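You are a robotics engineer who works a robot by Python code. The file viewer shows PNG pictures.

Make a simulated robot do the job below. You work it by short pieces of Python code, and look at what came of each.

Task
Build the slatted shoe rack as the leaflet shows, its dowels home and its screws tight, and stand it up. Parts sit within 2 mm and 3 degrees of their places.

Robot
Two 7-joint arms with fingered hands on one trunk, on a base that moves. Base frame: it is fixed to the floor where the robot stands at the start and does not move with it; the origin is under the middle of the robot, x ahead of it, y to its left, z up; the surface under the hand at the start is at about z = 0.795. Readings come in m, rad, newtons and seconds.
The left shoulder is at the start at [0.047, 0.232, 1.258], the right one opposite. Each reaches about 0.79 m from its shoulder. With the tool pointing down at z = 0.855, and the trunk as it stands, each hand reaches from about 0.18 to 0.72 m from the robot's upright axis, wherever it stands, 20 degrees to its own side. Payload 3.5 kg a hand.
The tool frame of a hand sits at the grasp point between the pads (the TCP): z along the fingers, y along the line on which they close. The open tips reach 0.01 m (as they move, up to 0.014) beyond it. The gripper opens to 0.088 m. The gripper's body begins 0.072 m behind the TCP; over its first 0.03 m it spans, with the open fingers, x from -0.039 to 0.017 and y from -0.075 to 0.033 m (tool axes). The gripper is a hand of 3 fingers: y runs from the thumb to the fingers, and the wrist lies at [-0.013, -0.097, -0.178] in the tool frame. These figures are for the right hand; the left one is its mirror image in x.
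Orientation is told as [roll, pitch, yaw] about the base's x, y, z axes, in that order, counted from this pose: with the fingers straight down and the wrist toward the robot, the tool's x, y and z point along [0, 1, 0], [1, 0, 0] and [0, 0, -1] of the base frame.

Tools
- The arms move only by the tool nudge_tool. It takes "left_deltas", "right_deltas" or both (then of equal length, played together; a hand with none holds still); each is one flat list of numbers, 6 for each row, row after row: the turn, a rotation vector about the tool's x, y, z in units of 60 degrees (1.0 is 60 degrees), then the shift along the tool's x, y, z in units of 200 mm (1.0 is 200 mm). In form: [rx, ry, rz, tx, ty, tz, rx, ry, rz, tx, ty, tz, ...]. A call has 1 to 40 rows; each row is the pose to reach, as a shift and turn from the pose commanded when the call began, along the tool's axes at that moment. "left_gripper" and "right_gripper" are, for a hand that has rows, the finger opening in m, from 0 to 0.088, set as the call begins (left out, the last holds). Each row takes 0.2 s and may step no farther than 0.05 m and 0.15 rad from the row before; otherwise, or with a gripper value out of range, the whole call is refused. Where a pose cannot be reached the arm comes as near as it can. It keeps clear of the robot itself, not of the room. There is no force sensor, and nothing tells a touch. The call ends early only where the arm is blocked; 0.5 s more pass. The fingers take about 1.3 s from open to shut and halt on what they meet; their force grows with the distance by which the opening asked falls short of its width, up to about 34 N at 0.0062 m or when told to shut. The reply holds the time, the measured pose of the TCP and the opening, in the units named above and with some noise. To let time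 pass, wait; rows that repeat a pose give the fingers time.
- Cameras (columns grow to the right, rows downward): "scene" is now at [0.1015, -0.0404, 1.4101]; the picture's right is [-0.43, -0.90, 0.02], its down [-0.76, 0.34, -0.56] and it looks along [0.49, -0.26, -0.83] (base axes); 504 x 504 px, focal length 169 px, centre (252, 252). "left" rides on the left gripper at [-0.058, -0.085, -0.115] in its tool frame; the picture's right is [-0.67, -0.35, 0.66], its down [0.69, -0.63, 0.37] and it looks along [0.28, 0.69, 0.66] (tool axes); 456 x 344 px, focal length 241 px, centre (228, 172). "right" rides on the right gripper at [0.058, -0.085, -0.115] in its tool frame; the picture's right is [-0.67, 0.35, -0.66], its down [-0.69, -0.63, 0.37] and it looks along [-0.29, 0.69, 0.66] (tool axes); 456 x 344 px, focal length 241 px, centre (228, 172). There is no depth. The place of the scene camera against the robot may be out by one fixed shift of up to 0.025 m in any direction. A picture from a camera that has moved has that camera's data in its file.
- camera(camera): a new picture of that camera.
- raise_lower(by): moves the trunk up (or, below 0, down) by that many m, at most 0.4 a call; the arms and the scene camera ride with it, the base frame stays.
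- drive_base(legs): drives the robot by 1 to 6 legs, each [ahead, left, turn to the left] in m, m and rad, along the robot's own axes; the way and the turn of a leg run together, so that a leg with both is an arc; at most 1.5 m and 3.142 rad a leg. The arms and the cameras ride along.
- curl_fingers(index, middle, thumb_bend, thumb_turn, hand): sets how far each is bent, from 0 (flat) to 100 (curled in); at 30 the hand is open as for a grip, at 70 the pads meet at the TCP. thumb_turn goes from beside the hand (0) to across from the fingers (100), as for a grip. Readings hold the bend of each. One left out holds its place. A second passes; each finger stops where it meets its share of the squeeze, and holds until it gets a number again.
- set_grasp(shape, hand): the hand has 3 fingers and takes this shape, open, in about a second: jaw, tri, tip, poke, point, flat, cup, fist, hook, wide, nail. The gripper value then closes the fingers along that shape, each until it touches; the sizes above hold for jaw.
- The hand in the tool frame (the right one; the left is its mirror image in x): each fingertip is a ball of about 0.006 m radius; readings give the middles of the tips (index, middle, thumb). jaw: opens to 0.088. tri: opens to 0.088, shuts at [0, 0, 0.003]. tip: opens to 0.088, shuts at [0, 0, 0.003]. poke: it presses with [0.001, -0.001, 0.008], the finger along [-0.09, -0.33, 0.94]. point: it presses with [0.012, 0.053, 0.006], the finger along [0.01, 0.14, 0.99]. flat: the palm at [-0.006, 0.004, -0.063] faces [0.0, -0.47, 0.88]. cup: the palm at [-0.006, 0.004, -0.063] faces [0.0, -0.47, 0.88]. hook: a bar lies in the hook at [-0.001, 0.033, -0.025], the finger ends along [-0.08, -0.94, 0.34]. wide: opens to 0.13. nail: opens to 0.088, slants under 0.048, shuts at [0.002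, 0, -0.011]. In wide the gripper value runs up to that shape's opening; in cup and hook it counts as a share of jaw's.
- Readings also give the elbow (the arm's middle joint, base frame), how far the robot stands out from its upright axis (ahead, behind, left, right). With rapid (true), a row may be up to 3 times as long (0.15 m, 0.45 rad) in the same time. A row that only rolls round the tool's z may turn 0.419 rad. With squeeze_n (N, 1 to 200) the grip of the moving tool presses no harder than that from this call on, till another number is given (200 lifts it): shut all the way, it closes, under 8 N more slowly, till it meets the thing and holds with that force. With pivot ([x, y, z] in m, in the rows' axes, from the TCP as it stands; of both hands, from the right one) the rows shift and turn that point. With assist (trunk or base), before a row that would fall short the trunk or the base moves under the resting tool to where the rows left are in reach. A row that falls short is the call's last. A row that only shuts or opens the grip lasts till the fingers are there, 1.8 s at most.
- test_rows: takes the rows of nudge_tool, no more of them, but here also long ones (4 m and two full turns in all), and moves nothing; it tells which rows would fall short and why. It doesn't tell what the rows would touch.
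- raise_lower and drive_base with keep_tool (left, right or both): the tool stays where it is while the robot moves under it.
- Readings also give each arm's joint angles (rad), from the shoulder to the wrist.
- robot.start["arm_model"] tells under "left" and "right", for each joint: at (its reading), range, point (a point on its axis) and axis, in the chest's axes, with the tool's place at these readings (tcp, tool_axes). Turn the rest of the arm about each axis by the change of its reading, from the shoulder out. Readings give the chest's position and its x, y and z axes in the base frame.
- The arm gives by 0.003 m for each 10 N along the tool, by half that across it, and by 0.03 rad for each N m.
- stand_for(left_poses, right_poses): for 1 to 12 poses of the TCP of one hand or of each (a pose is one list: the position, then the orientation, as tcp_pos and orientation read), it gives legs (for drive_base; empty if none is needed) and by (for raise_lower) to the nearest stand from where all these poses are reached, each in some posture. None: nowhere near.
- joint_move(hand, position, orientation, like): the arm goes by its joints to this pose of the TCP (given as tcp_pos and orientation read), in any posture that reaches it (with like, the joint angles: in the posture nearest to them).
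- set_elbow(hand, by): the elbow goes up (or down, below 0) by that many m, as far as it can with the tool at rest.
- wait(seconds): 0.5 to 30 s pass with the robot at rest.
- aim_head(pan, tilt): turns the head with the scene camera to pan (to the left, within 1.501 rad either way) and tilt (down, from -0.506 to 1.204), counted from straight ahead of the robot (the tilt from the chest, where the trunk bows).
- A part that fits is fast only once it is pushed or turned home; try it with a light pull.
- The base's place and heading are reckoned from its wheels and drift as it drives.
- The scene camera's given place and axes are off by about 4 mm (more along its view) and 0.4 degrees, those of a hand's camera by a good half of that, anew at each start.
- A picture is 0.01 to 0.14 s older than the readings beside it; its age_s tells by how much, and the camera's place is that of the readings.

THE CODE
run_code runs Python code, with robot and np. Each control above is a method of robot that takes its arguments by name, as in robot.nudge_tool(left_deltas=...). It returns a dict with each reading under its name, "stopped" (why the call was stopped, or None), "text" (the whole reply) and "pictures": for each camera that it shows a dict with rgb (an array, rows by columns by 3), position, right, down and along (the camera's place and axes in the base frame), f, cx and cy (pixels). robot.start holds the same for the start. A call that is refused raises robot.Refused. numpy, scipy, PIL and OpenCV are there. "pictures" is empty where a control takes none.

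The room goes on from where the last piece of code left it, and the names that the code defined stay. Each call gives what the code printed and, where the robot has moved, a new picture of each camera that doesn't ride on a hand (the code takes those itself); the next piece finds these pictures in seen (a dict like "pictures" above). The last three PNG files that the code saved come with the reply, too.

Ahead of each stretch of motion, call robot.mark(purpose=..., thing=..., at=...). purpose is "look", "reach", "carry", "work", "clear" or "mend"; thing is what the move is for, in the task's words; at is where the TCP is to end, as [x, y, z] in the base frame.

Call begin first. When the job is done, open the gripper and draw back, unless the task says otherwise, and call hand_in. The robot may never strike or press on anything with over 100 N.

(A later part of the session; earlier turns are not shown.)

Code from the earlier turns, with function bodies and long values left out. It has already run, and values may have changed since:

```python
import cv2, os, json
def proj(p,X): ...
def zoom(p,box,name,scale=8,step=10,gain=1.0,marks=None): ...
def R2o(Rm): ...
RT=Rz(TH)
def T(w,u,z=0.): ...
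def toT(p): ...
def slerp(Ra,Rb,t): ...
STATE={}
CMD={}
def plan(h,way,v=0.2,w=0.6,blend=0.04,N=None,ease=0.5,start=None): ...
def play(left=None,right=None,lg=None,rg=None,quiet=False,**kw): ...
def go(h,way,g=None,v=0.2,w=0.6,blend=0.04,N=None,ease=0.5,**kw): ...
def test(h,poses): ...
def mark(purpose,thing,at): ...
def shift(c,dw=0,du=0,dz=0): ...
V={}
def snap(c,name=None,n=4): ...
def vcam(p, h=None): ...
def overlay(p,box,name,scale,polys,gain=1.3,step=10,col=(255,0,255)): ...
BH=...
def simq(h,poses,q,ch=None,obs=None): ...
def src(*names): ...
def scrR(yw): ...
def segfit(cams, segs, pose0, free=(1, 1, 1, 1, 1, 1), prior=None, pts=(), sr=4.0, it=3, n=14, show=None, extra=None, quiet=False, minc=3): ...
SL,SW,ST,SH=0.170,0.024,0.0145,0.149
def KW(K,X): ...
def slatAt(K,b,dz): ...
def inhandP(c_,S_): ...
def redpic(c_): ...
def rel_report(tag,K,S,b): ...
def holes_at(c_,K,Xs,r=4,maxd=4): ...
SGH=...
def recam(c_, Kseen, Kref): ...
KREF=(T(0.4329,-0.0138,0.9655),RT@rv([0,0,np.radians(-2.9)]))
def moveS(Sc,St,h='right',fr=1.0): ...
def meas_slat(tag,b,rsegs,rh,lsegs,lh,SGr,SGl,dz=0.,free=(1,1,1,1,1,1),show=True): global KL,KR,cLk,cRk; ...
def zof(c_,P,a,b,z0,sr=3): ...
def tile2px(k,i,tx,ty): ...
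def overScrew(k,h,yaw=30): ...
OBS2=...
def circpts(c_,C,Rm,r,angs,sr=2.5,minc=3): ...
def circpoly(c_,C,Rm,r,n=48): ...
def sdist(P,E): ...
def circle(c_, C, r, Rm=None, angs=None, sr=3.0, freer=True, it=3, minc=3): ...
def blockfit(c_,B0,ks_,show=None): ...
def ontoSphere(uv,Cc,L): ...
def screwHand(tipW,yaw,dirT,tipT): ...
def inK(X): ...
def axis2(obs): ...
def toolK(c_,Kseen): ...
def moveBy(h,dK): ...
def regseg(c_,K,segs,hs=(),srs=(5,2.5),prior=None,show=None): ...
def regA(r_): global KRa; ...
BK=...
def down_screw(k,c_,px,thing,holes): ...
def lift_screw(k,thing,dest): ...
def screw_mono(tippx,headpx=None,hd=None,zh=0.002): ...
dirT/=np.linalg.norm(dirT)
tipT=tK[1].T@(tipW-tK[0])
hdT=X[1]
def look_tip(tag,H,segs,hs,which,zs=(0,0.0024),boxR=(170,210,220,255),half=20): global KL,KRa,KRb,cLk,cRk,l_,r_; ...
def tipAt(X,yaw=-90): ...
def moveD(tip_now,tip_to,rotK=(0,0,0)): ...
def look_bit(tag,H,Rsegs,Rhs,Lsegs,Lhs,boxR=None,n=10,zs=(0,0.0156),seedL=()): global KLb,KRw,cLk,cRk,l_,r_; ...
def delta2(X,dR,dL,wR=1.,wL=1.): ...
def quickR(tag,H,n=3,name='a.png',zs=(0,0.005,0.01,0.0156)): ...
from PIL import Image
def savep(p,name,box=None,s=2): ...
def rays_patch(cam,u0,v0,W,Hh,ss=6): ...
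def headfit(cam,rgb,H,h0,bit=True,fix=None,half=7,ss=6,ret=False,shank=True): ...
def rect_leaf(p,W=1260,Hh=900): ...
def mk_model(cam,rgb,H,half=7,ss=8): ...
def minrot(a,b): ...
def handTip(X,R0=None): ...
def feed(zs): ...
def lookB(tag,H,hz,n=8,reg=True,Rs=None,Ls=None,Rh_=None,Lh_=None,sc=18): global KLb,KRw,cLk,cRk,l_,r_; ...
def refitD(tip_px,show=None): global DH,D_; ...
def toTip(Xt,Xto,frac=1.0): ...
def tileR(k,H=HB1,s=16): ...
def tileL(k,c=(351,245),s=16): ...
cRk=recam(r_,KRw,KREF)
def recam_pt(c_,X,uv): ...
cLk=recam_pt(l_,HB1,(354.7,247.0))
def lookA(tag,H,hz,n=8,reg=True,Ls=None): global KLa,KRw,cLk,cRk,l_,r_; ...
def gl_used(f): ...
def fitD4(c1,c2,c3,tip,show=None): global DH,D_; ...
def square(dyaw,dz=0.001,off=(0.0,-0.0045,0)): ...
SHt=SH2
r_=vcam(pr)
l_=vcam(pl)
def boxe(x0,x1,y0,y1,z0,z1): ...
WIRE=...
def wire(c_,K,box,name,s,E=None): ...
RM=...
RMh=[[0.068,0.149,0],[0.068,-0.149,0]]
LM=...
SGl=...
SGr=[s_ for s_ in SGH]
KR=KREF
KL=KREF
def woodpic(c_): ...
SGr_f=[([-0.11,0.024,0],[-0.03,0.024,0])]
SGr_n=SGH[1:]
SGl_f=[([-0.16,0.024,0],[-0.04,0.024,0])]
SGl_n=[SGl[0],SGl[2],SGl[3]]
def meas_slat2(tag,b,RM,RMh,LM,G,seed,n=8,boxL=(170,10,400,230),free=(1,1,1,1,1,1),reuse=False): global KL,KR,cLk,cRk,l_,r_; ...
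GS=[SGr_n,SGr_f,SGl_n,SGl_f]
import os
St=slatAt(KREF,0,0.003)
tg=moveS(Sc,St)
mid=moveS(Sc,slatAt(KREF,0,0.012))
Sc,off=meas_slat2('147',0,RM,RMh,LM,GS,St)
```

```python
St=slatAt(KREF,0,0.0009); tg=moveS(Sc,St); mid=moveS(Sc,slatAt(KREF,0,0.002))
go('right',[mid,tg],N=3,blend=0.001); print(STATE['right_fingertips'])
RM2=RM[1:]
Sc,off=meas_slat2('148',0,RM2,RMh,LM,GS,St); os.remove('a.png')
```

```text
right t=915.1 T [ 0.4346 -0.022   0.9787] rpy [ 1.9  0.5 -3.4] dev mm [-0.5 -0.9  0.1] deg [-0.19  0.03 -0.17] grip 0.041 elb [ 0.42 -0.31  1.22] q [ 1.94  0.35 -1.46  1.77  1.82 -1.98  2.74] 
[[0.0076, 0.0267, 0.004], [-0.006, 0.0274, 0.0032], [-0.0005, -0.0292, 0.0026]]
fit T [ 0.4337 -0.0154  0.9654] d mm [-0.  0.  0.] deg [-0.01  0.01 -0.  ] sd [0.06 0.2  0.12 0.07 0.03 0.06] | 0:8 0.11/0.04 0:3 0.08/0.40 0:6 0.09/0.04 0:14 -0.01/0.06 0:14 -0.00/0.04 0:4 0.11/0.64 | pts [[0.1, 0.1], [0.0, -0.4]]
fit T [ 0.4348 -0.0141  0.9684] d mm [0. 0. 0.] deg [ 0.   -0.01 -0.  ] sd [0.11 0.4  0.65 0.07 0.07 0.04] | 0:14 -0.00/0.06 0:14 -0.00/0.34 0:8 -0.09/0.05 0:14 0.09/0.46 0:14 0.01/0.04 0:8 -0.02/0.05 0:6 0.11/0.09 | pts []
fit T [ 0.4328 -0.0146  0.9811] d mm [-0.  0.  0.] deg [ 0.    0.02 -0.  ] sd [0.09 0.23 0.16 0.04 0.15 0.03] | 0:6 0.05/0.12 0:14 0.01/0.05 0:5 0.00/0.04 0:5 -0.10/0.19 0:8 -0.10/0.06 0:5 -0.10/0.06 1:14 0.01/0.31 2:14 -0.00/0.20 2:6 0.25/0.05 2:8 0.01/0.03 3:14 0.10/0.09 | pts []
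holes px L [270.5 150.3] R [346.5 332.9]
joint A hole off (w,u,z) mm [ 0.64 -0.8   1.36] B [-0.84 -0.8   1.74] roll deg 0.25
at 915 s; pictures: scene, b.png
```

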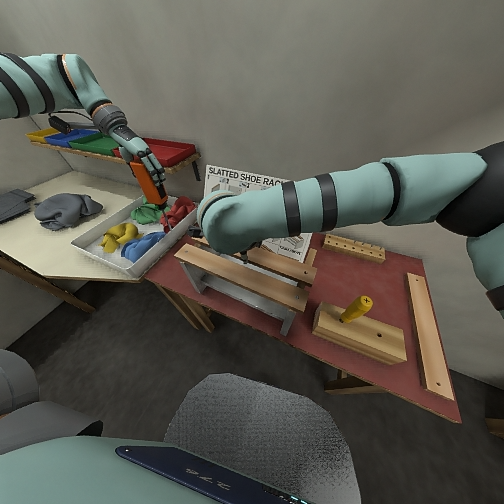

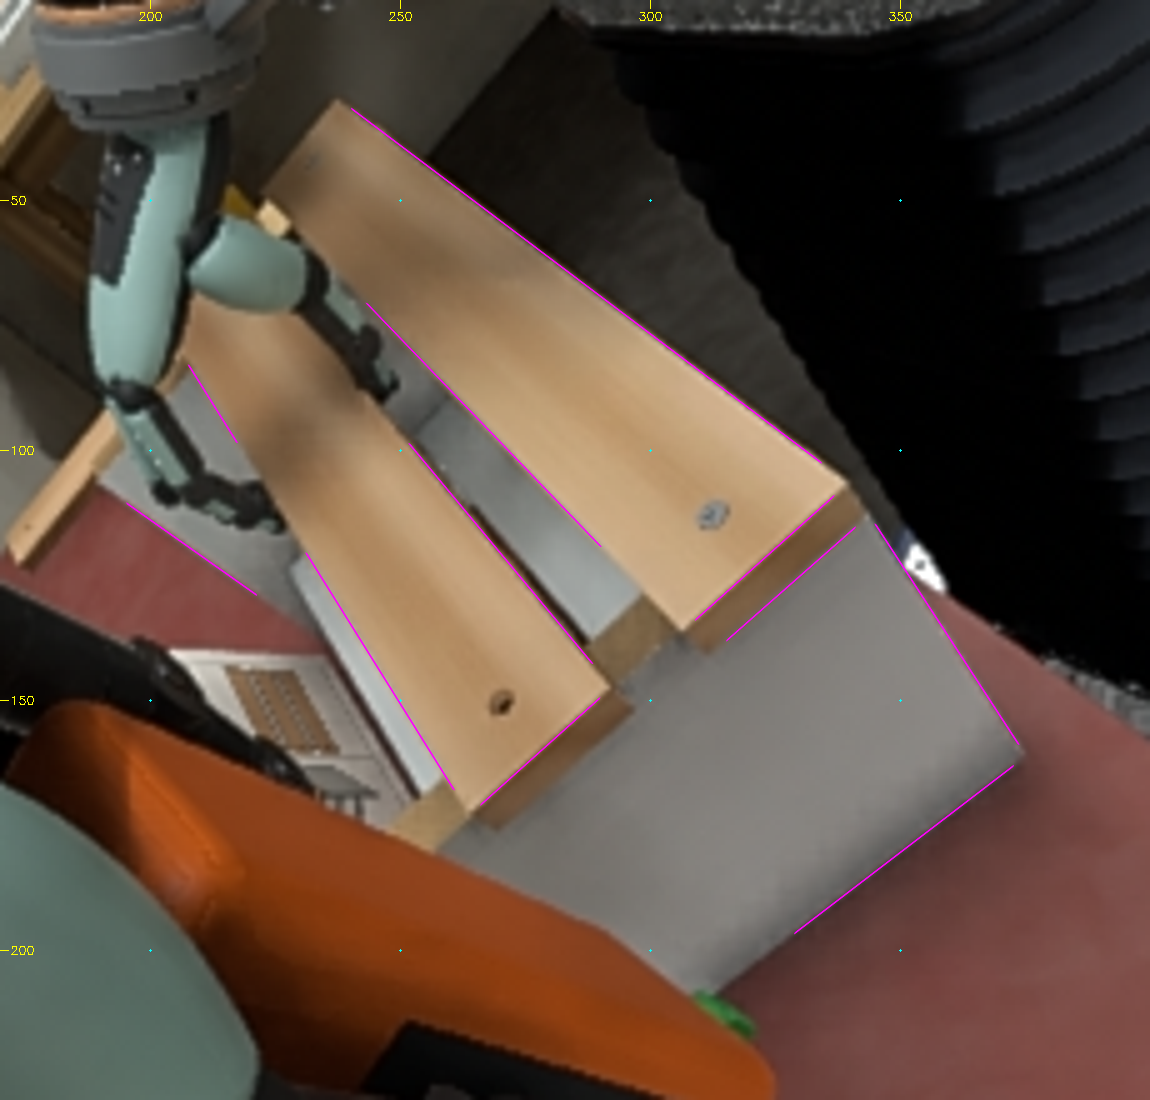

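```python
def fixS(Sc,b,dz,fr_rot=0.6):
    St=slatAt(KREF,b,dz); St2=(St[0],slerp(Sc[1],St[1],fr_rot)); return moveS(Sc,St2)
go('right',[fixS(Sc,0,0.0012),fixS(Sc,0,-0.0006)],N=4,blend=0.0005); print(STATE['right_fingertips'])
Sc,off=meas_slat2('149',0,RM2,RMh,LM,GS,slatAt(KREF,0,0)); os.remove('a.png'); os.remove('b.png')
```

```text
right t=916.1 T [ 0.4345 -0.0202  0.9759] rpy [ 2.1  0.3 -3.1] dev mm [-0.7  0.1 -0.5] deg [-0.06  0.   -0.06] grip 0.041 elb [ 0.41 -0.31  1.21] q [ 1.94  0.34 -1.46  1.76  1.81 -1.98  2.73] 
[[0.0076, 0.0267, 0.004], [-0.006, 0.0274, 0.0032], [-0.0005, -0.0292, 0.0026]]
fit T [ 0.4336 -0.0151  0.9634] d mm [ 0. -0. -0.] deg [ 0.02 -0.01  0.02] sd [0.07 0.22 0.18 0.08 0.03 0.06] | 0:8 0.10/0.06 0:3 0.31/0.62 0:6 0.00/0.20 0:14 0.01/0.05 0:14 0.00/0.05 0:5 -0.11/0.98 | pts [[0.2, 0.1]]
fit T [ 0.4348 -0.0142  0.9682] d mm [-0.  -0.1 -0.1] deg [ 0.01 -0.   -0.01] sd [0.11 0.4  0.65 0.07 0.07 0.04] | 0:14 -0.01/0.08 0:14 0.06/0.11 0:8 -0.11/0.04 0:14 -0.02/0.30 0:14 -0.00/0.02 0:8 -0.07/0.04 0:6 0.09/0.04 | pts []
fit T [ 0.4328 -0.0129  0.9806] d mm [-0.  0.  0.] deg [-0.  0. -0.] sd [0.09 0.23 0.16 0.04 0.15 0.03] | 0:6 0.00/0.17 0:14 -0.00/0.04 0:5 0.10/0.04 0:5 -0.08/0.21 0:8 -0.10/0.05 0:5 -0.10/0.05 1:14 0.05/0.28 2:14 -0.00/0.18 2:6 0.25/0.11 2:8 0.00/0.00 3:14 0.10/0.07 | pts []
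holes px L [271.4 151.5] R [346.5 332.9]
joint A hole off (w,u,z) mm [0.61 0.89 0.54] B [-0.94  0.89  1.58] roll deg -0.04
at 916 s; pictures: scene
```

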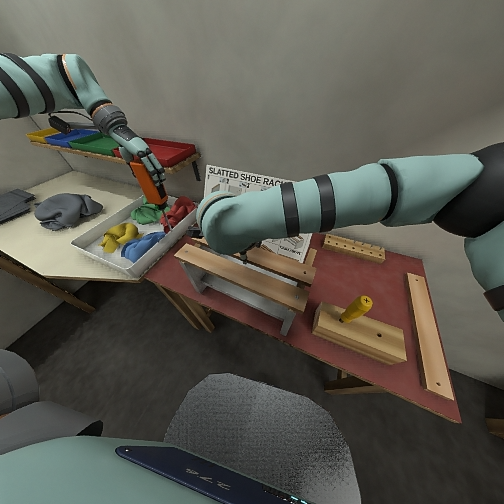

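```python
t1=fixS(Sc,0,0.0008,1.0); t2=fixS(Sc,0,-0.0004,1.0)
adj=KREF[1]@np.array([0,0.0002,0])
go('right',[(t1[0]+adj,t1[1]),(t2[0]+adj,t2[1])],N=3,blend=0.0005); print(STATE['right_fingertips'])
Sc,off=meas_slat2('150',0,RM2,RMh,LM,GS,slatAt(KREF,0,0)); os.remove('a.png'); os.remove('b.png')
```

```text
right t=916.7 T [ 0.4348 -0.0202  0.9765] rpy [ 2.1  0.3 -2.8] dev mm [-0.6  0.9  1.5] deg [-0.26 -0.03 -0.01] grip 0.041 elb [ 0.42 -0.31  1.21] q [ 1.94  0.35 -1.46  1.77  1.81 -1.98  2.72] 
[[0.0076, 0.0267, 0.004], [-0.006, 0.0274, 0.0032], [0.0011, -0.0295, 0.003]]
fit T [ 0.434  -0.0143  0.9645] d mm [ 0.  0. -0.] deg [ 0.01 -0.   -0.01] sd [0.07 0.2  0.17 0.08 0.03 0.06] | 0:8 0.09/0.09 0:3 0.10/0.52 0:6 0.06/0.07 0:14 0.01/0.05 0:14 0.01/0.04 0:5 -0.01/1.01 | pts [[0.0, 0.1]]
fit T [ 0.4346 -0.0143  0.9682] d mm [ 0.  -0.1 -0.1] deg [ 0.   -0.    0.01] sd [0.11 0.4  0.65 0.07 0.07 0.04] | 0:14 -0.00/0.10 0:14 0.00/0.34 0:8 -0.11/0.04 0:14 0.05/0.30 0:14 -0.00/0.03 0:8 -0.10/0.05 0:6 0.09/0.04 | pts []
fit T [ 0.4327 -0.0132  0.9806] d mm [ 0.  0. -0.] deg [ 0.   -0.02 -0.  ] sd [0.09 0.23 0.16 0.04 0.15 0.03] | 0:6 -0.00/0.21 0:14 -0.01/0.04 0:5 0.10/0.06 0:4 -0.03/0.11 0:8 -0.15/0.07 0:5 -0.09/0.04 1:14 -0.00/0.24 2:14 0.00/0.17 2:6 0.25/0.18 2:8 0.01/0.03 3:14 0.10/0.10 | pts []
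holes px L [271.2 151.3] R [346.5 334.3]
joint A hole off (w,u,z) mm [0.63 0.56 0.49] B [-1.06  0.57  1.67] roll deg -0.20
at 917 s; pictures: scene
```

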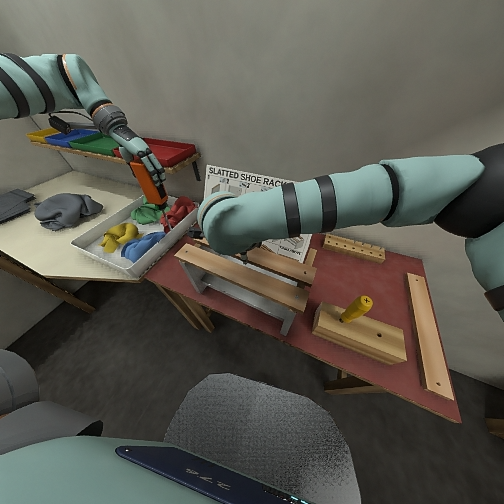

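```python
Sc,off=meas_slat2('150',0,RM2,RMh,LM,GS,slatAt(KREF,0,0),free=(1,1,0,0,0,1),reuse=True); os.remove('a.png'); os.remove('b.png')
cams=[cRk,woodpic(cRk),cLk,woodpic(cLk)]
S1_=segfit(cams[:2],GS[:2],slatAt(KREF,0,0),free=(1,1,0,0,0,1),sr=2.5); rel_report('right only',KREF,S1_,0)
S2_=segfit(cams[2:],GS[2:],slatAt(KREF,0,0),free=(1,1,0,0,0,1),sr=2.5); rel_report('left only',KREF,S2_,0)
# near slat by the same cameras, with the rack registered on the panels only
for nm,c_,K0,sg,hs in (('R',r_,KR,[RM2[i] for i in (0,1,2,4,5)],RMh),('L',l_,KL,[LM[3],LM[4],LM[5],([-0.04,0.158,0],[-0.03,0.158,0],4),([0.03,0.158,0],[0.04,0.158,0],4),([-0.017,-0.10,-0.1123],[-0.017,-0.0,-0.1123])],[])):
    K=segfit([c_],[sg],K0,pts=holes_at(c_,K0,hs,r=3,maxd=2),prior=[.003]*3+[.004]*3,sr=2.5); ck=recam(c_,K,KREF)
    if nm=='R': S=segfit([ck,woodpic(ck)],GS[:2],slatAt(KREF,0,0),free=(1,1,0,0,0,1),sr=2.5,quiet=True)
    else: S=segfit([ck,woodpic(ck)],GS[2:],slatAt(KREF,0,0),free=(1,1,0,0,0,1),sr=2.5,quiet=True)
    rel_report(nm+' panels only',KREF,S,0)
```

```text
fit T [ 0.434  -0.0143  0.9645] d mm [0. 0. 0.] deg [-0.01  0.   -0.01] sd [0.07 0.2  0.18 0.08 0.03 0.06] | 0:8 0.10/0.11 0:3 0.10/0.52 0:6 0.05/0.07 0:14 0.00/0.06 0:14 -0.00/0.04 0:5 0.00/1.03 | pts [[0.0, 0.1]]
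fit T [ 0.4346 -0.0143  0.9682] d mm [-0. -0. -0.] deg [-0.    0.01 -0.01] sd [0.11 0.4  0.65 0.07 0.07 0.04] | 0:14 -0.01/0.09 0:14 0.09/0.34 0:8 -0.09/0.03 0:14 0.04/0.30 0:14 -0.01/0.04 0:8 -0.10/0.05 0:6 0.11/0.06 | pts []
fit T [ 0.4332 -0.0139  0.9795] d mm [0. 0. 0.] deg [ 0.  0. -0.] sd [0.04 0.25 0.03] | 0:6 -0.50/0.32 0:14 0.10/0.06 0:5 0.20/0.06 0:5 -1.31/0.07 0:8 -0.10/0.06 0:5 -0.00/0.05 1:14 -0.45/0.21 2:14 0.20/0.15 2:6 0.40/0.12 2:8 -0.24/0.05 3:14 0.20/0.12 | pts []
holes px L [271.  151.2] R [345.  333.3]
joint A hole off (w,u,z) mm [ 0.78 -0.09  0.  ] B [-0.16 -0.09  0.  ] roll deg 0.00
fit T [ 0.4331 -0.0166  0.9795] d mm [ 0.2 -2.8  0. ] deg [ 0.   0.  -0.2] sd [0.04 0.25 0.03] | 0:6 -0.51/0.18 0:14 0.19/0.05 0:5 0.19/0.04 0:4 -0.00/0.07 0:8 -0.01/0.05 0:5 0.09/0.11 1:14 -0.40/0.24 | pts []
right only A hole off (w,u,z) mm [ 0.84 -2.83  0.  ] B [-0.21 -2.83  0.  ] roll deg 0.00
fit T [ 0.4327 -0.0136  0.9795] d mm [-0.2  0.2  0. ] deg [ 0.    0.   -0.31] sd [0.15 0.17 0.08] | 0:14 0.00/0.17 0:6 0.06/0.13 0:8 0.00/0.00 1:14 0.00/0.09 | pts []
left only A hole off (w,u,z) mm [0.6  0.24 0.  ] B [-0.99  0.24  0.  ] roll deg 0.00
fit T [ 0.434  -0.0143  0.9645] d mm [ 0. -0.  0.] deg [-0.    0.01  0.01] sd [0.38 0.33 0.21 0.11 0.17 0.09] | 0:8 0.10/0.11 0:3 0.10/0.52 0:6 0.05/0.07 0:14 0.00/0.05 0:5 -0.00/1.03 | pts [[0.0, 0.1]]
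R panels only A hole off (w,u,z) mm [ 0.82 -2.77  0.  ] B [-0.28 -2.77  0.  ] roll deg 0.00
fit T [ 0.4345 -0.0146  0.9678] d mm [-0.1 -0.3 -0.4] deg [ 0.07 -0.   -0.03] sd [0.22 0.96 1.57 0.15 0.12 0.09] | 0:14 0.04/0.30 0:14 0.01/0.04 0:8 0.02/0.06 0:4 -0.02/0.26 0:4 0.09/0.17 0:14 -0.08/0.20 | pts []
L panels only A hole off (w,u,z) mm [0.67 0.4  0.  ] B [-0.68  0.4   0.  ] roll deg 0.00
at 917 s; pictures: none, as the robot has not moved
```

```python
mark('clear','middle slat',CMD['right'][0]+[0,0,0.04])
c0=CMD['right']
r=play(right=[c0]*3+plan('right',[shift(c0,dz=0.036)],v=0.07),rg=0.056); print(STATE['right_fingertips'])
RM3=RM
Sc,off=meas_slat2('151',0,RM3,RMh,LM,GS,slatAt(KREF,0,0),free=(1,1,0,0,0,1))
cams=[cRk,woodpic(cRk),cLk,woodpic(cLk)]
S2_=segfit(cams[2:],GS[2:],slatAt(KREF,0,0),free=(1,1,0,0,0,1),sr=2.5); rel_report('left only',KREF,S2_,0)
```

```text
right t=919.5 T [ 0.4338 -0.0211  1.0098] rpy [ 2.   0.4 -2.7] dev mm [-1.6 -0.1 -1.2] deg [-0.32  0.03  0.1 ] grip 0.0581 elb [ 0.41 -0.31  1.24] q [ 2.01  0.38 -1.43  1.76  1.89 -1.99  2.7 ] 
[[0.0065, 0.0341, 0.0046], [-0.007, 0.0338, 0.0026], [0.0006, -0.0346, 0.0032]]
fit T [ 0.4324 -0.0147  0.9649] d mm [ 0.   0.2 -0.1] deg [-0.11  0.01 -0.03] sd [0.06 0.21 0.14 0.07 0.04 0.06] | 0:8 -0.01/0.47 0:8 0.14/0.10 0:5 0.01/0.44 0:6 0.21/0.11 0:14 0.00/0.06 0:14 -0.00/0.24 0:5 0.07/0.16 | pts [[0.1, 0.0]]
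fit T [ 0.4347 -0.0141  0.9682] d mm [-0. -0.  0.] deg [-0.   -0.01 -0.  ] sd [0.11 0.4  0.66 0.07 0.07 0.04] | 0:14 -0.00/0.10 0:14 0.00/0.08 0:8 -0.09/0.04 0:14 -0.01/0.27 0:14 -0.00/0.04 0:8 -0.05/0.05 0:6 0.10/0.04 | pts []
fit T [ 0.4329 -0.014   0.9795] d mm [-0. -0.  0.] deg [0. 0. 0.] sd [0.04 0.14 0.03] | 0:6 0.00/0.09 0:14 0.09/0.04 0:5 0.20/0.04 0:5 -0.08/0.15 0:8 -0.21/0.07 0:5 -0.10/0.08 1:14 -0.31/0.19 2:14 0.19/0.20 2:6 0.10/0.09 2:8 -0.02/0.05 3:14 0.19/0.06 | pts []
holes px L [271.1 151.2] R [309.5 332.3]
joint A hole off (w,u,z) mm [ 0.87 -0.18  0.  ] B [-0.77 -0.17  0.  ] roll deg 0.00
fit T [ 0.4327 -0.0139  0.9795] d mm [-0.2 -0.1  0. ] deg [ 0.    0.   -0.33] sd [0.14 0.17 0.07] | 0:14 0.05/0.20 0:6 0.00/0.07 0:8 0.01/0.03 1:14 0.00/0.07 | pts []
left only A hole off (w,u,z) mm [ 0.65 -0.15  0.  ] B [-1.09 -0.14  0.  ] roll deg 0.00
at 920 s; pictures: scene, a.png, b.png
```

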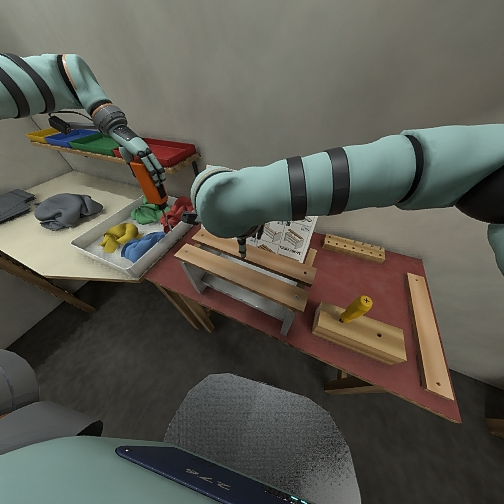

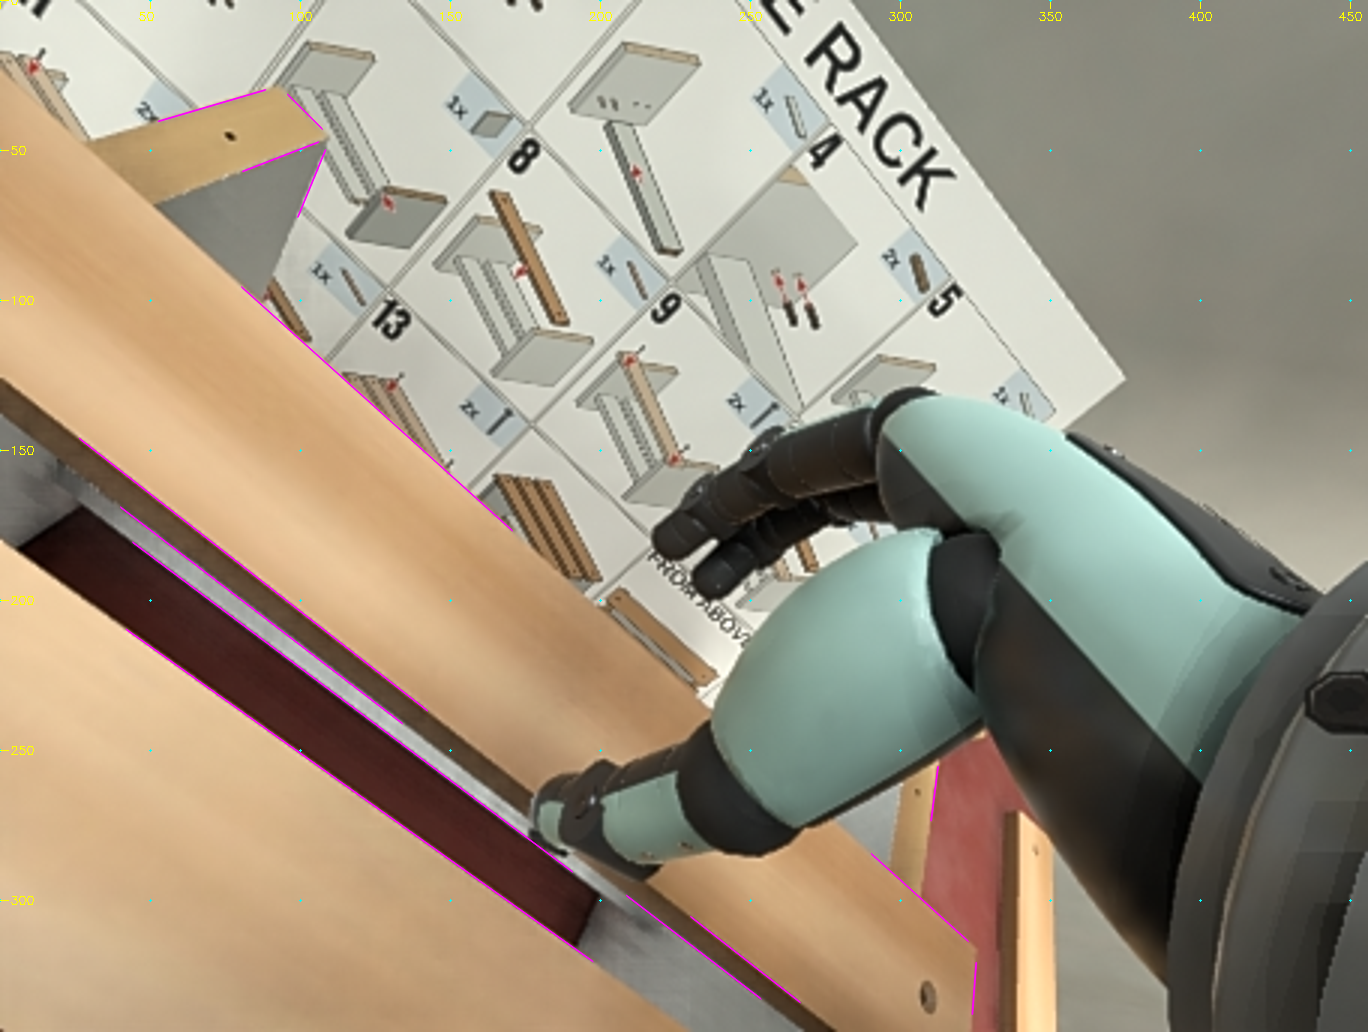

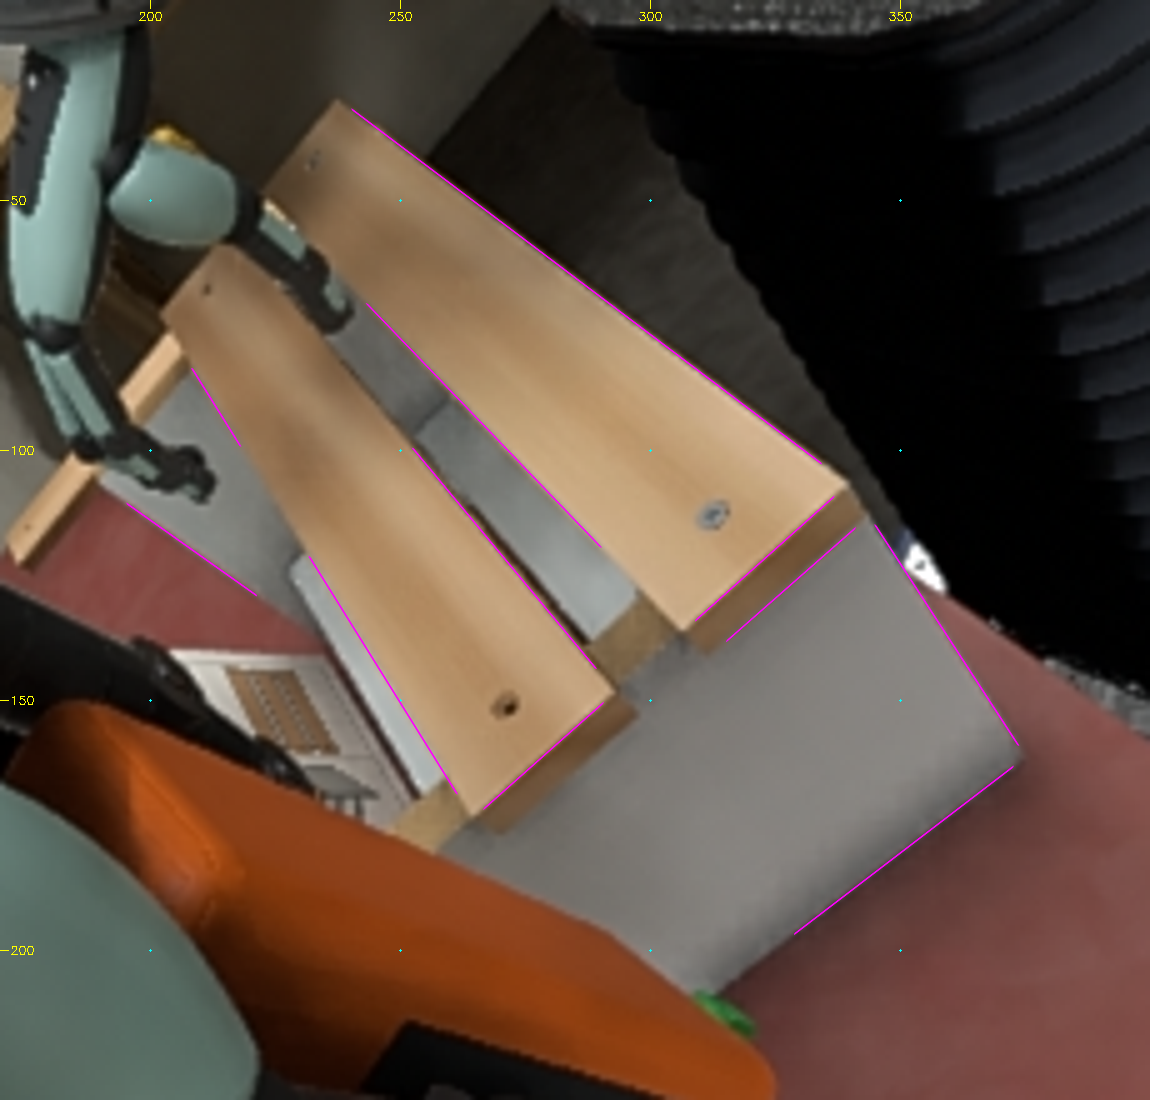

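```python
print({k:(np.round(v,4).tolist(),toT(KW(BK,v)).round(4).tolist()) for k,v in BH.items()})
ov=overScrew('s3',0.026); ov=(ov[0]-(T(0,0.002,0.003)-T(0,0,0)),ov[1])
way=[(T(0.455,-0.12,1.06),scrR(10)),(T(0.575,-0.265,1.02),scrR(25)),(T(0.715,-0.29,0.915),scrR(30)),ov]
rows=plan('right',way,v=0.2); print(len(rows),toT(ov[0])); test('right',rows)
print(simq('right',rows,np.array(STATE['right_joint angles']),obs=OBS2))
for k in ['R102']:
    savep(V[k],'a.png'); print(toT(V[k]['tcp'][0]))
savep(V['down_s2'],'b.png')
```

```text
{'d1': ([0.0, -0.0, 0.0], [0.721, -0.2245, 0.8243]), 'd2': ([0.0, -0.03, 0.0], [0.7209, -0.2545, 0.8243]), 'd3': ([0.0, -0.06, 0.0], [0.7209, -0.2845, 0.8243]), 'd4': ([0.0, -0.09, 0.0], [0.7208, -0.3145, 0.8243]), 'd5': ([0.0, -0.12, 0.0], [0.7208, -0.3445, 0.8243]), 'd6': ([0.0, -0.15, 0.0], [0.7207, -0.3745, 0.8243]), 'd7': ([0.0, -0.18, 0.0], [0.7207, -0.4045, 0.8243]), 'd8': ([0.03, 0.0, 0.0], [0.751, -0.2246, 0.8243]), 's1': ([0.03, -0.03, 0.0], [0.7509, -0.2546, 0.8243]), 's2': ([0.03, -0.06, 0.0], [0.7509, -0.2846, 0.8243]), 's3': ([0.03, -0.09, 0.0], [0.7508, -0.3146, 0.8243]), 's4': ([0.03, -0.12, 0.0], [0.7508, -0.3446, 0.8243]), 's5': ([0.03, -0.15, 0.0], [0.7507, -0.3746, 0.8243]), 's6': ([0.03, -0.18, 0.0], [0.7507, -0.4046, 0.8243])}
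16 [ 0.74855684 -0.31659483  0.85617513]
every row is in reach
right fingertips at the last pose, as now bent (base frame): [[0.654, -0.507, 0.854], [0.657, -0.521, 0.855], [0.589, -0.53, 0.85]]
(array([ 1.20487649,  0.84061052, -1.00993476,  1.06262071,  1.4399698 ,
       -0.86430782,  0.3402965 ]), {'e': 0.0, 'm': 0.32, 'yellow': 0.114, 'A': 0.147, 'B': 0.062, 'leaf': 0.088, 'body': 0.146}, array([ 0.41, -0.51,  1.07]))
[ 0.74947468 -0.28534294  0.8591    ]
at 920 s; pictures: scene, a.png, b.png
```

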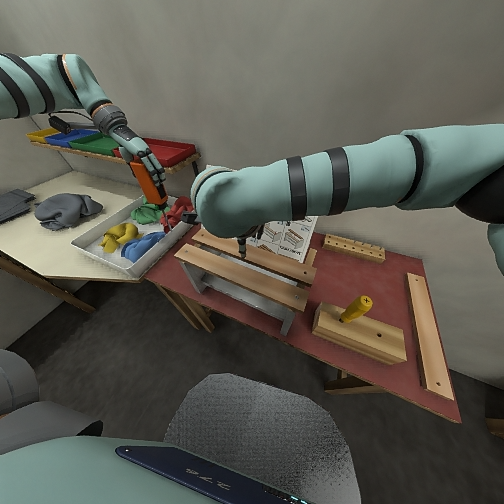

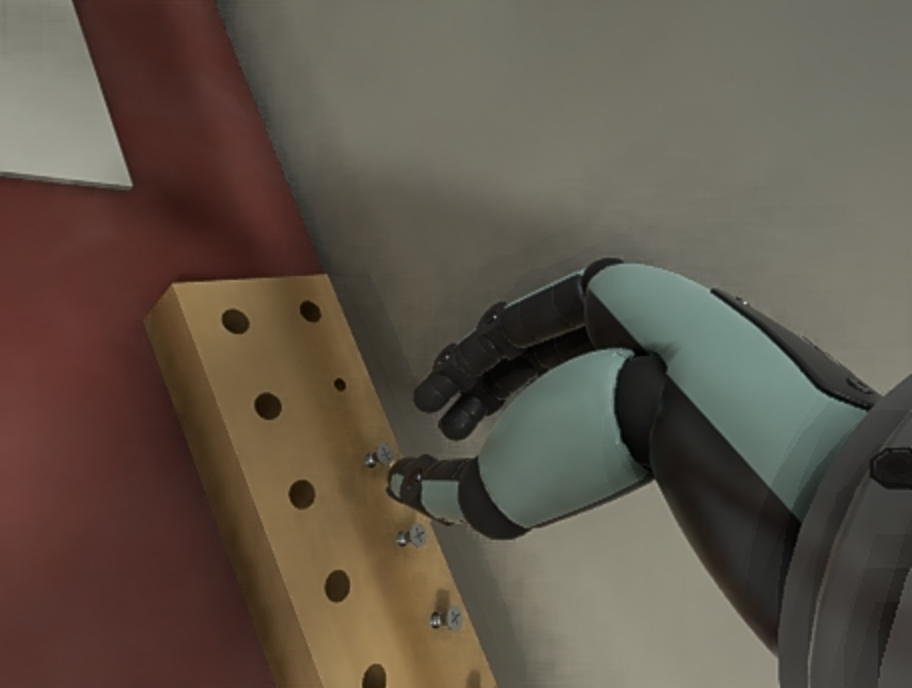

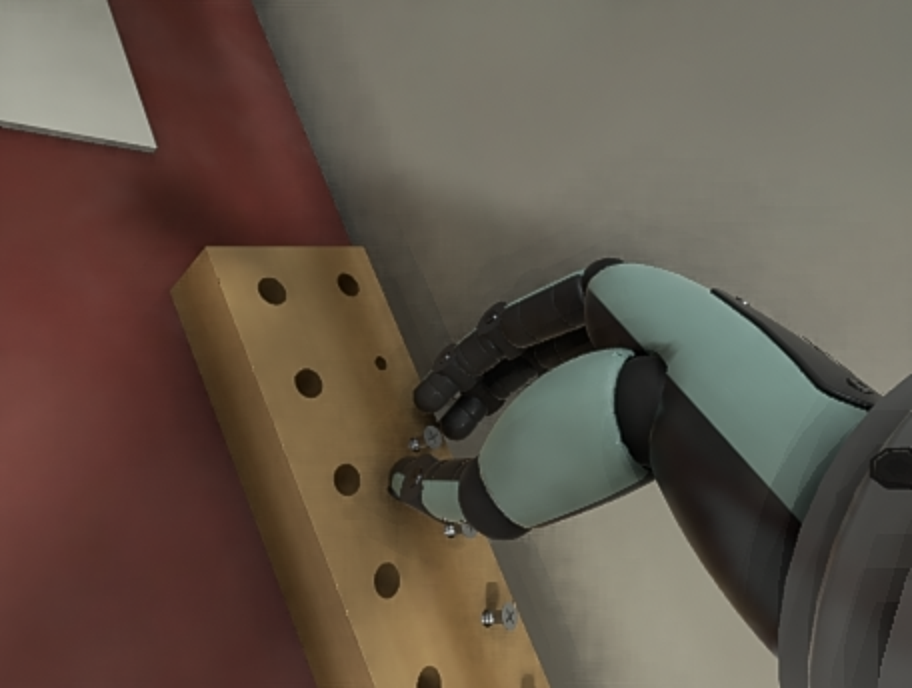

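```python
def to_screw(k,pre):
    global r_,BK
    ov=overScrew(k,0.026); rows=plan('right',pre+[ov],v=0.2)
    mark('reach','screw',ov[0]); play(right=rows,rg=0.016)
    pr=snap('right','ov_'+k,n=8); r_=vcam(pr); return pr
pr=to_screw('s3',way[:-1])
holes=['d1','d2','d3','d4','d5','d8']
BK=blockfit(r_,BK,holes)
Hp=proj(r_,[KW(BK,BH['s3']),KW(BK,BH['s3'])+[0,0,0.0082]]); print(Hp)
zoom(pr,(165,205,225,255),'a.png',scale=14,gain=1.7,marks=Hp); savep(pr,'b.png')
```

```text
right t=923.7 T [ 0.7485 -0.3142  0.8588] rpy [-2.8 -4.1 29.9] dev mm [-0.1  0.4 -0.4] deg [-0.31  0.05 -0.16] grip 0.0169 elb [ 0.4  -0.52  1.07] q [ 1.21  0.85 -1.    1.1   1.41 -0.9   0.39] 
radii [np.float64(4.51), np.float64(4.51), np.float64(4.48), np.float64(4.49), np.float64(4.52), np.float64(4.45)]
fit T [ 0.7205 -0.2247  0.8231] d mm [ 0.  -0.2  0.1] deg [0.   0.   0.39] sd [0.1  0.05 0.14 0.06] |  | pts [[-0.0, 0.0], [-0.0, 0.0], [-0.0, 0.0], [-0.0, -0.0], [0.0, 0.0], [0.1, -0.0]]
[[185.79390954 231.73853783]
 [192.78116035 229.11618828]]
at 924 s; pictures: scene, a.png, b.png
```

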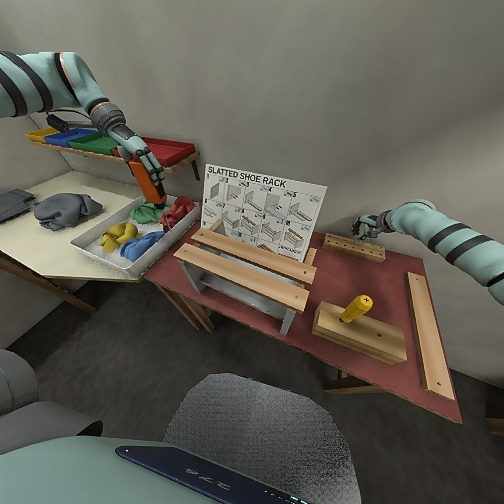

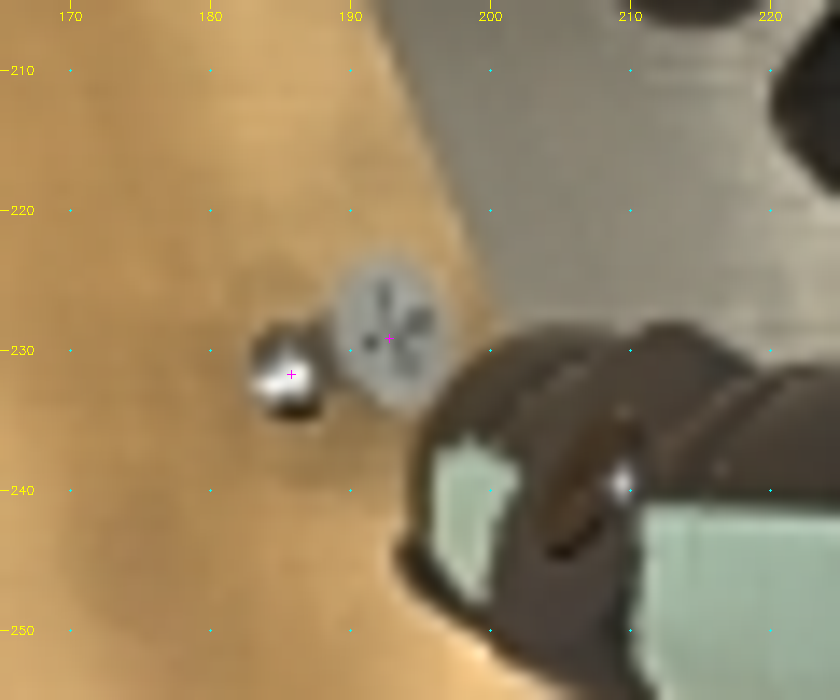

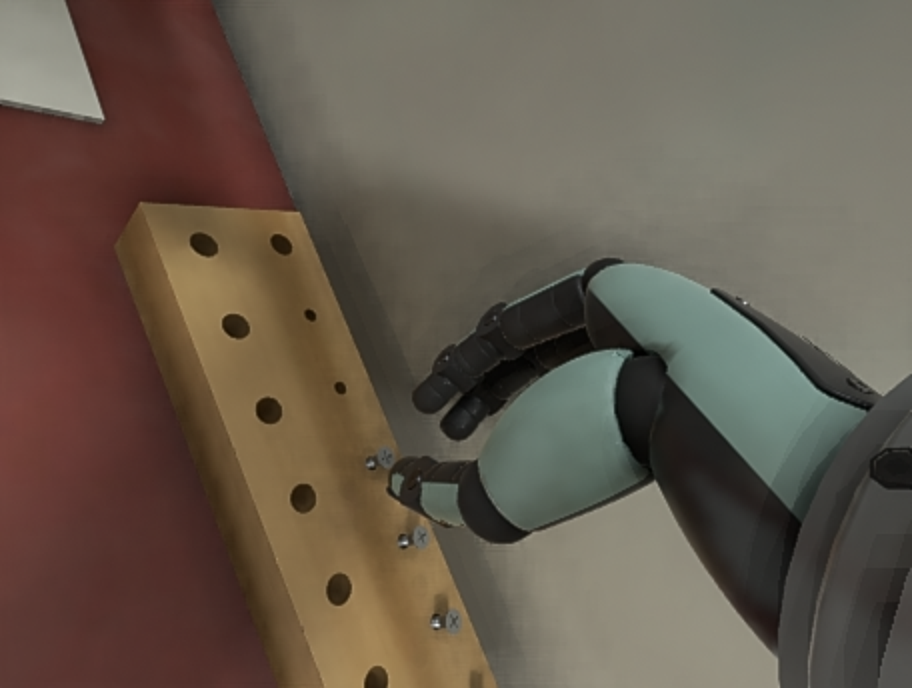

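```python
down_screw('s3',r_,(193.0,228.8),'screw',holes)
```

```text
lean mm [0.3 0.1 8.2]
right t=925.2 T [ 0.7499 -0.3138  0.8352] rpy [-2.8 -4.1 29.9] dev mm [-0.6  1.3  2.7] deg [-0.31  0.05 -0.16] grip 0.017 elb [ 0.4  -0.51  1.05] q [ 1.18  0.8  -1.    1.03  1.4  -0.85  0.33] 
radii [np.float64(4.5), np.float64(4.49), np.float64(4.47), np.float64(4.5), np.float64(4.53), np.float64(4.44)]
fit T [ 0.7208 -0.2239  0.8242] d mm [ 0.3 -0.2 -0.1] deg [0.   0.   0.54] sd [0.09 0.04 0.11 0.06] |  | pts [[-0.0, 0.0], [-0.0, 0.0], [-0.1, -0.0], [0.0, -0.1], [0.0, 0.0], [0.1, -0.0]]
hole in tool [ 0.     -0.0003  0.011 ] [[0.0066, 0.0141, 0.0029], [-0.0062, 0.0142, 0.0027], [0.0001, -0.0147, 0.0025]]
at 925 s; pictures: scene, a.png
```

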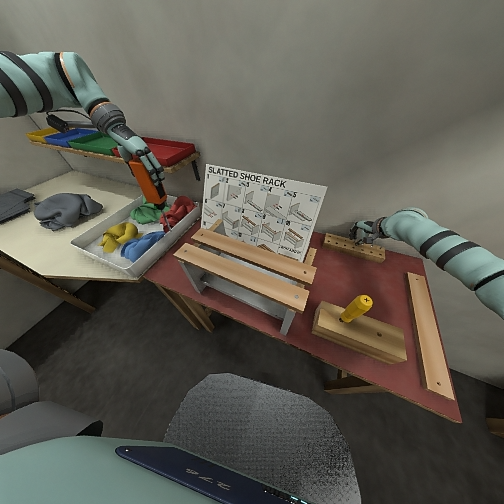

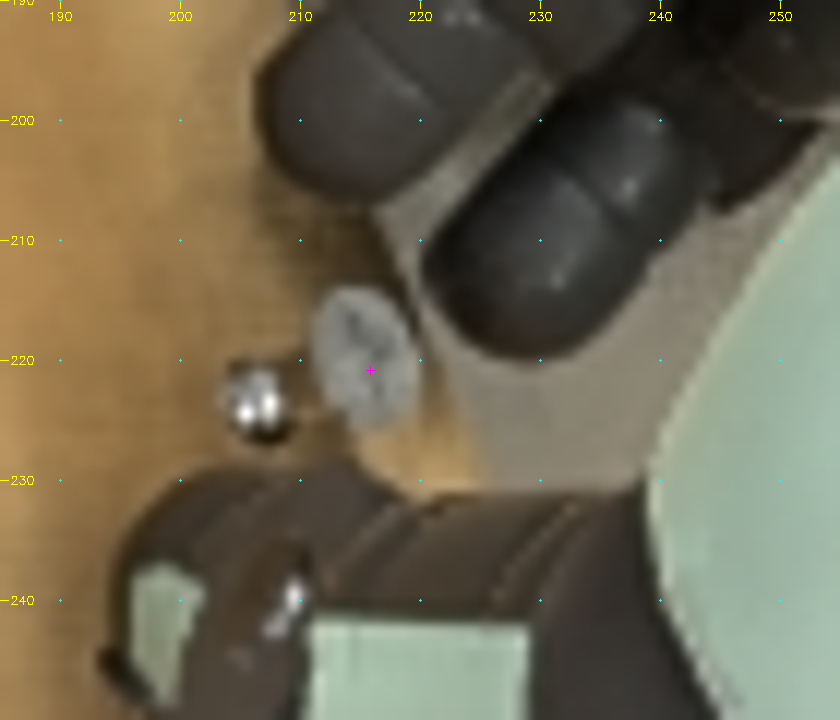

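```python
HA2=KW(Sc,[-SH,0,0]); HB2=KW(Sc,[SH,0,0]); print(toT(HA2),toT(HB2))
lift_screw('s3','screw',HA2+[0,0,0.018])
ims=[]
for k in ['up_s2','up_s3']:
    im=zoom(V[k],(180,200,235,255),None,scale=12,gain=1.8); cv2.putText(im,k,(5,45),0,0.5,(255,255,0),1); ims.append(im)
Image.fromarray(np.hstack(ims)).save('a.png')
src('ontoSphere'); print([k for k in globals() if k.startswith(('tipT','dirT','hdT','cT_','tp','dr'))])
```

```text
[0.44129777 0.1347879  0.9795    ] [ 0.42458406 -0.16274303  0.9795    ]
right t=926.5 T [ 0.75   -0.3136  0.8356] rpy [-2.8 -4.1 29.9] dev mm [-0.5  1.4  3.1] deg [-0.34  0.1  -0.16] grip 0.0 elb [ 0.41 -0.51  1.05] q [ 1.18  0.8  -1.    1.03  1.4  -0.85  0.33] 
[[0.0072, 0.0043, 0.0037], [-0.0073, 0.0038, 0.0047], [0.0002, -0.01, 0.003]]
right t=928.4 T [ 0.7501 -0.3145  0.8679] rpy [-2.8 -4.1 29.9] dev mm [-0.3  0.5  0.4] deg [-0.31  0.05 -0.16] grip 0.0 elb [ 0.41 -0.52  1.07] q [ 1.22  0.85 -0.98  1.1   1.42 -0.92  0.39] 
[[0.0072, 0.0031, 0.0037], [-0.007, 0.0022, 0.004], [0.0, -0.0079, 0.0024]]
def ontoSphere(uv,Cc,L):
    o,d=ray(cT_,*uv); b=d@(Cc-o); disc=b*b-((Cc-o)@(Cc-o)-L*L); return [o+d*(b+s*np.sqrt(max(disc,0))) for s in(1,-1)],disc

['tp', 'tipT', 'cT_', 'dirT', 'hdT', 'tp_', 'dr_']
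at 928 s; pictures: scene, a.png
```

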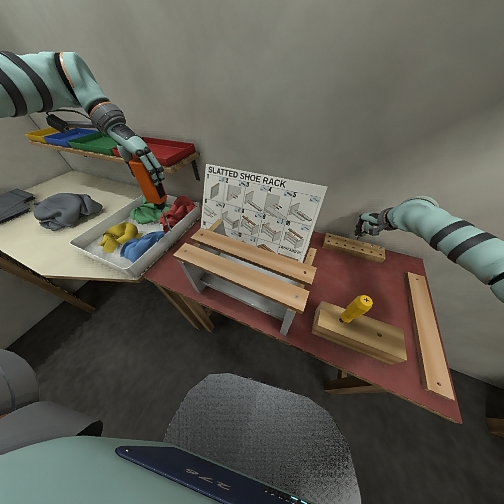

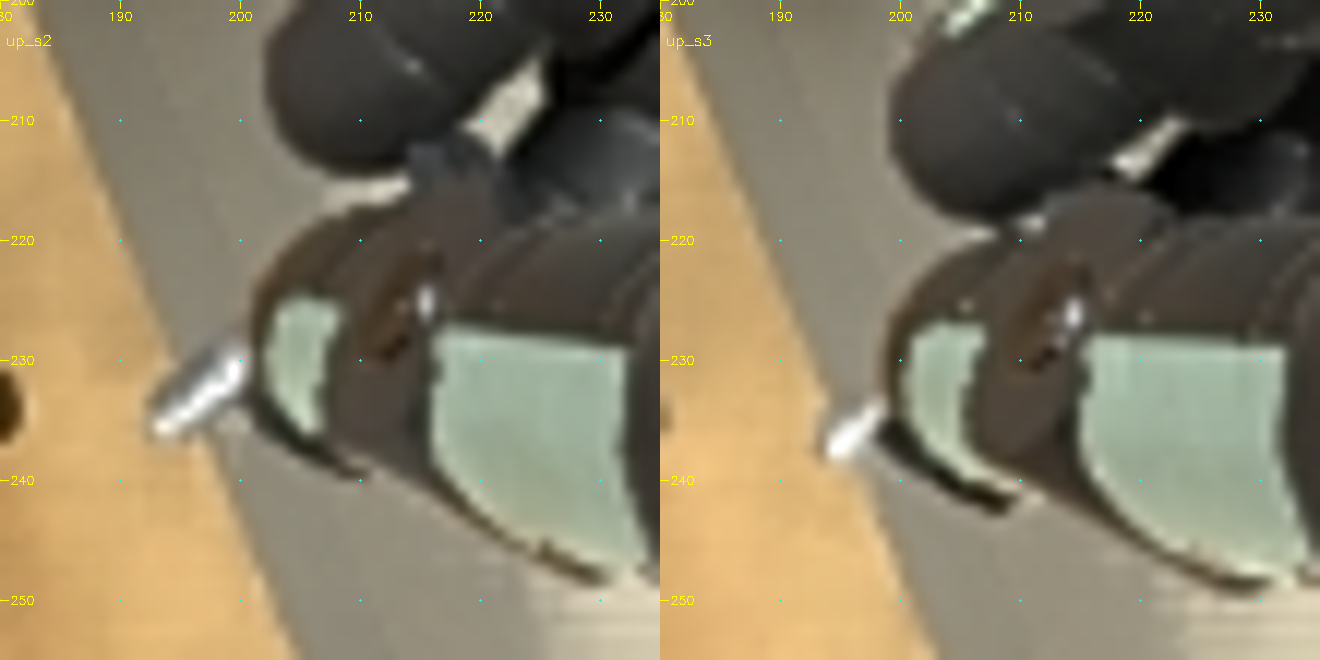

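```python
print(hdT,tipT,dirT,V['up_s2']['tips'].tolist())
def head_from_tips(t): t=np.array(t); return (t[0]+t[1])/2*0.45+t[2]*0.55
dh=head_from_tips(V['up_s3']['tips'])-head_from_tips(V['up_s2']['tips']); print(dh)
hd3,tip3,dir3=screw_mono((193.3,238.3),hd=hdT+dh*[1,1,0.5])
for k in ['R98','R99','R100','R103','R104']: print(k,toT(V[k]['tcp'][0]).round(4),V[k]['tips'].tolist())
tg=screwHand(HA2+[0,0,0.012],60,dir3,tip3); print(toT(tg[0]),np.degrees(R2o(RT.T@tg[1])) if True else '')
way=[(T(0.715,-0.295,0.93),scrR(30)),(T(0.575,-0.265,1.04),scrR(38)),(T(0.45,-0.08,1.07),slerp(scrR(50),tg[1],0.5)),(tg[0]+[0,0,0.025],tg[1]),tg]
rows=plan('right',way,v=0.18,blend=0.03); print(len(rows)); test('right',rows)
print(simq('right',rows,np.array(STATE['right_joint angles']),obs=OBS2))
print(toT(CMD['left'][0]))
```

```text
[-0.00056767  0.00360841  0.00056857] [-0.00218458 -0.00101031  0.03016677] [-0.07008064 -0.18020736  0.98112895] [[0.0072, 0.0065, 0.0025], [-0.0067, 0.0039, 0.0031], [0.0, -0.0058, 0.0019]]
[-6.7500e-05 -2.3025e-03  7.4750e-04]
head [-0.0006  0.0013  0.0009] tip [-0.005  -0.0044  0.0301] dir [-0.144 -0.192  0.971]
R98 [0.3702 0.1396 1.0305] [[0.0067, 0.0007, 0.0034], [-0.0064, 0.0059, 0.0029], [0.0001, -0.0073, 0.0017]]
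R99 [0.3735 0.1403 1.0151] [[0.0067, 0.0007, 0.0034], [-0.0064, 0.0059, 0.0029], [0.0001, -0.0073, 0.0017]]
R100 [0.3729 0.1385 1.0004] [[0.0067, 0.0007, 0.0034], [-0.0064, 0.0059, 0.0029], [0.0001, -0.0073, 0.0017]]
R103 [ 0.3548 -0.1626  1.0249] [[0.0065, 0.0058, 0.0035], [-0.0072, 0.0024, 0.0027], [-0.0003, -0.005, 0.0019]]
R104 [ 0.3594 -0.1653  1.0124] [[0.0065, 0.0058, 0.0035], [-0.0072, 0.0024, 0.0027], [-0.0003, -0.005, 0.0019]]
[0.44011987 0.13376937 1.02225629] [  8.45238698 -11.04419768  59.18136601]
22
every row is in reach
right fingertips at the last pose, as now bent (base frame): [[0.457, 0.007, 1.019], [0.466, -0.004, 1.018], [0.454, -0.005, 1.017]]
(array([ 1.67873664,  0.17652281, -1.08757583,  1.3929615 ,  1.32837931,
       -1.18129219,  1.11294427]), {'e': 0.0, 'm': 0.417, 'yellow': 0.075, 'A': 0.041, 'B': 0.072, 'leaf': 0.089, 'body': 0.171}, array([ 0.41, -0.28,  1.13]))
[0.462 0.268 1.108]
at 928 s; pictures: scene
```

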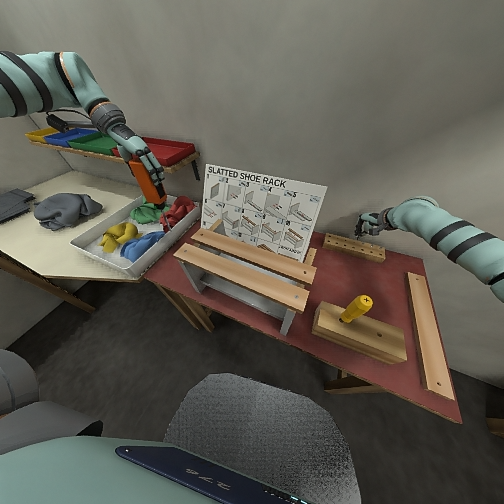

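```python
mark('carry','screw',tg[0])
r=play(right=rows); print(STATE['right_fingertips'])
pr=snap('right','R152',n=10); pl=snap('left','L152',n=10); r_=vcam(pr); l_=vcam(pl)
WIRE2=WIRE+boxe(-0.024,0.024,-0.17,0.17,0,0.014)
wire(r_,KREF,(0,0,456,344),'a.png',3,E=WIRE2); savep(pl,'b.png',(200,60,340,190),7)
```

```text
right t=933.7 T [0.4407 0.134  1.0216] rpy [  8.4 -10.9  58.8] dev mm [ 0.6  0.2 -0.7] deg [-0.15  0.06 -0.36] grip 0.0 elb [ 0.41 -0.28  1.14] q [ 1.7   0.18 -1.11  1.4   1.34 -1.17  1.13] 
[[0.0072, 0.0031, 0.0037], [-0.007, 0.0022, 0.004], [-0.0002, -0.0073, 0.0034]]
at 934 s; pictures: scene, a.png, b.png
```

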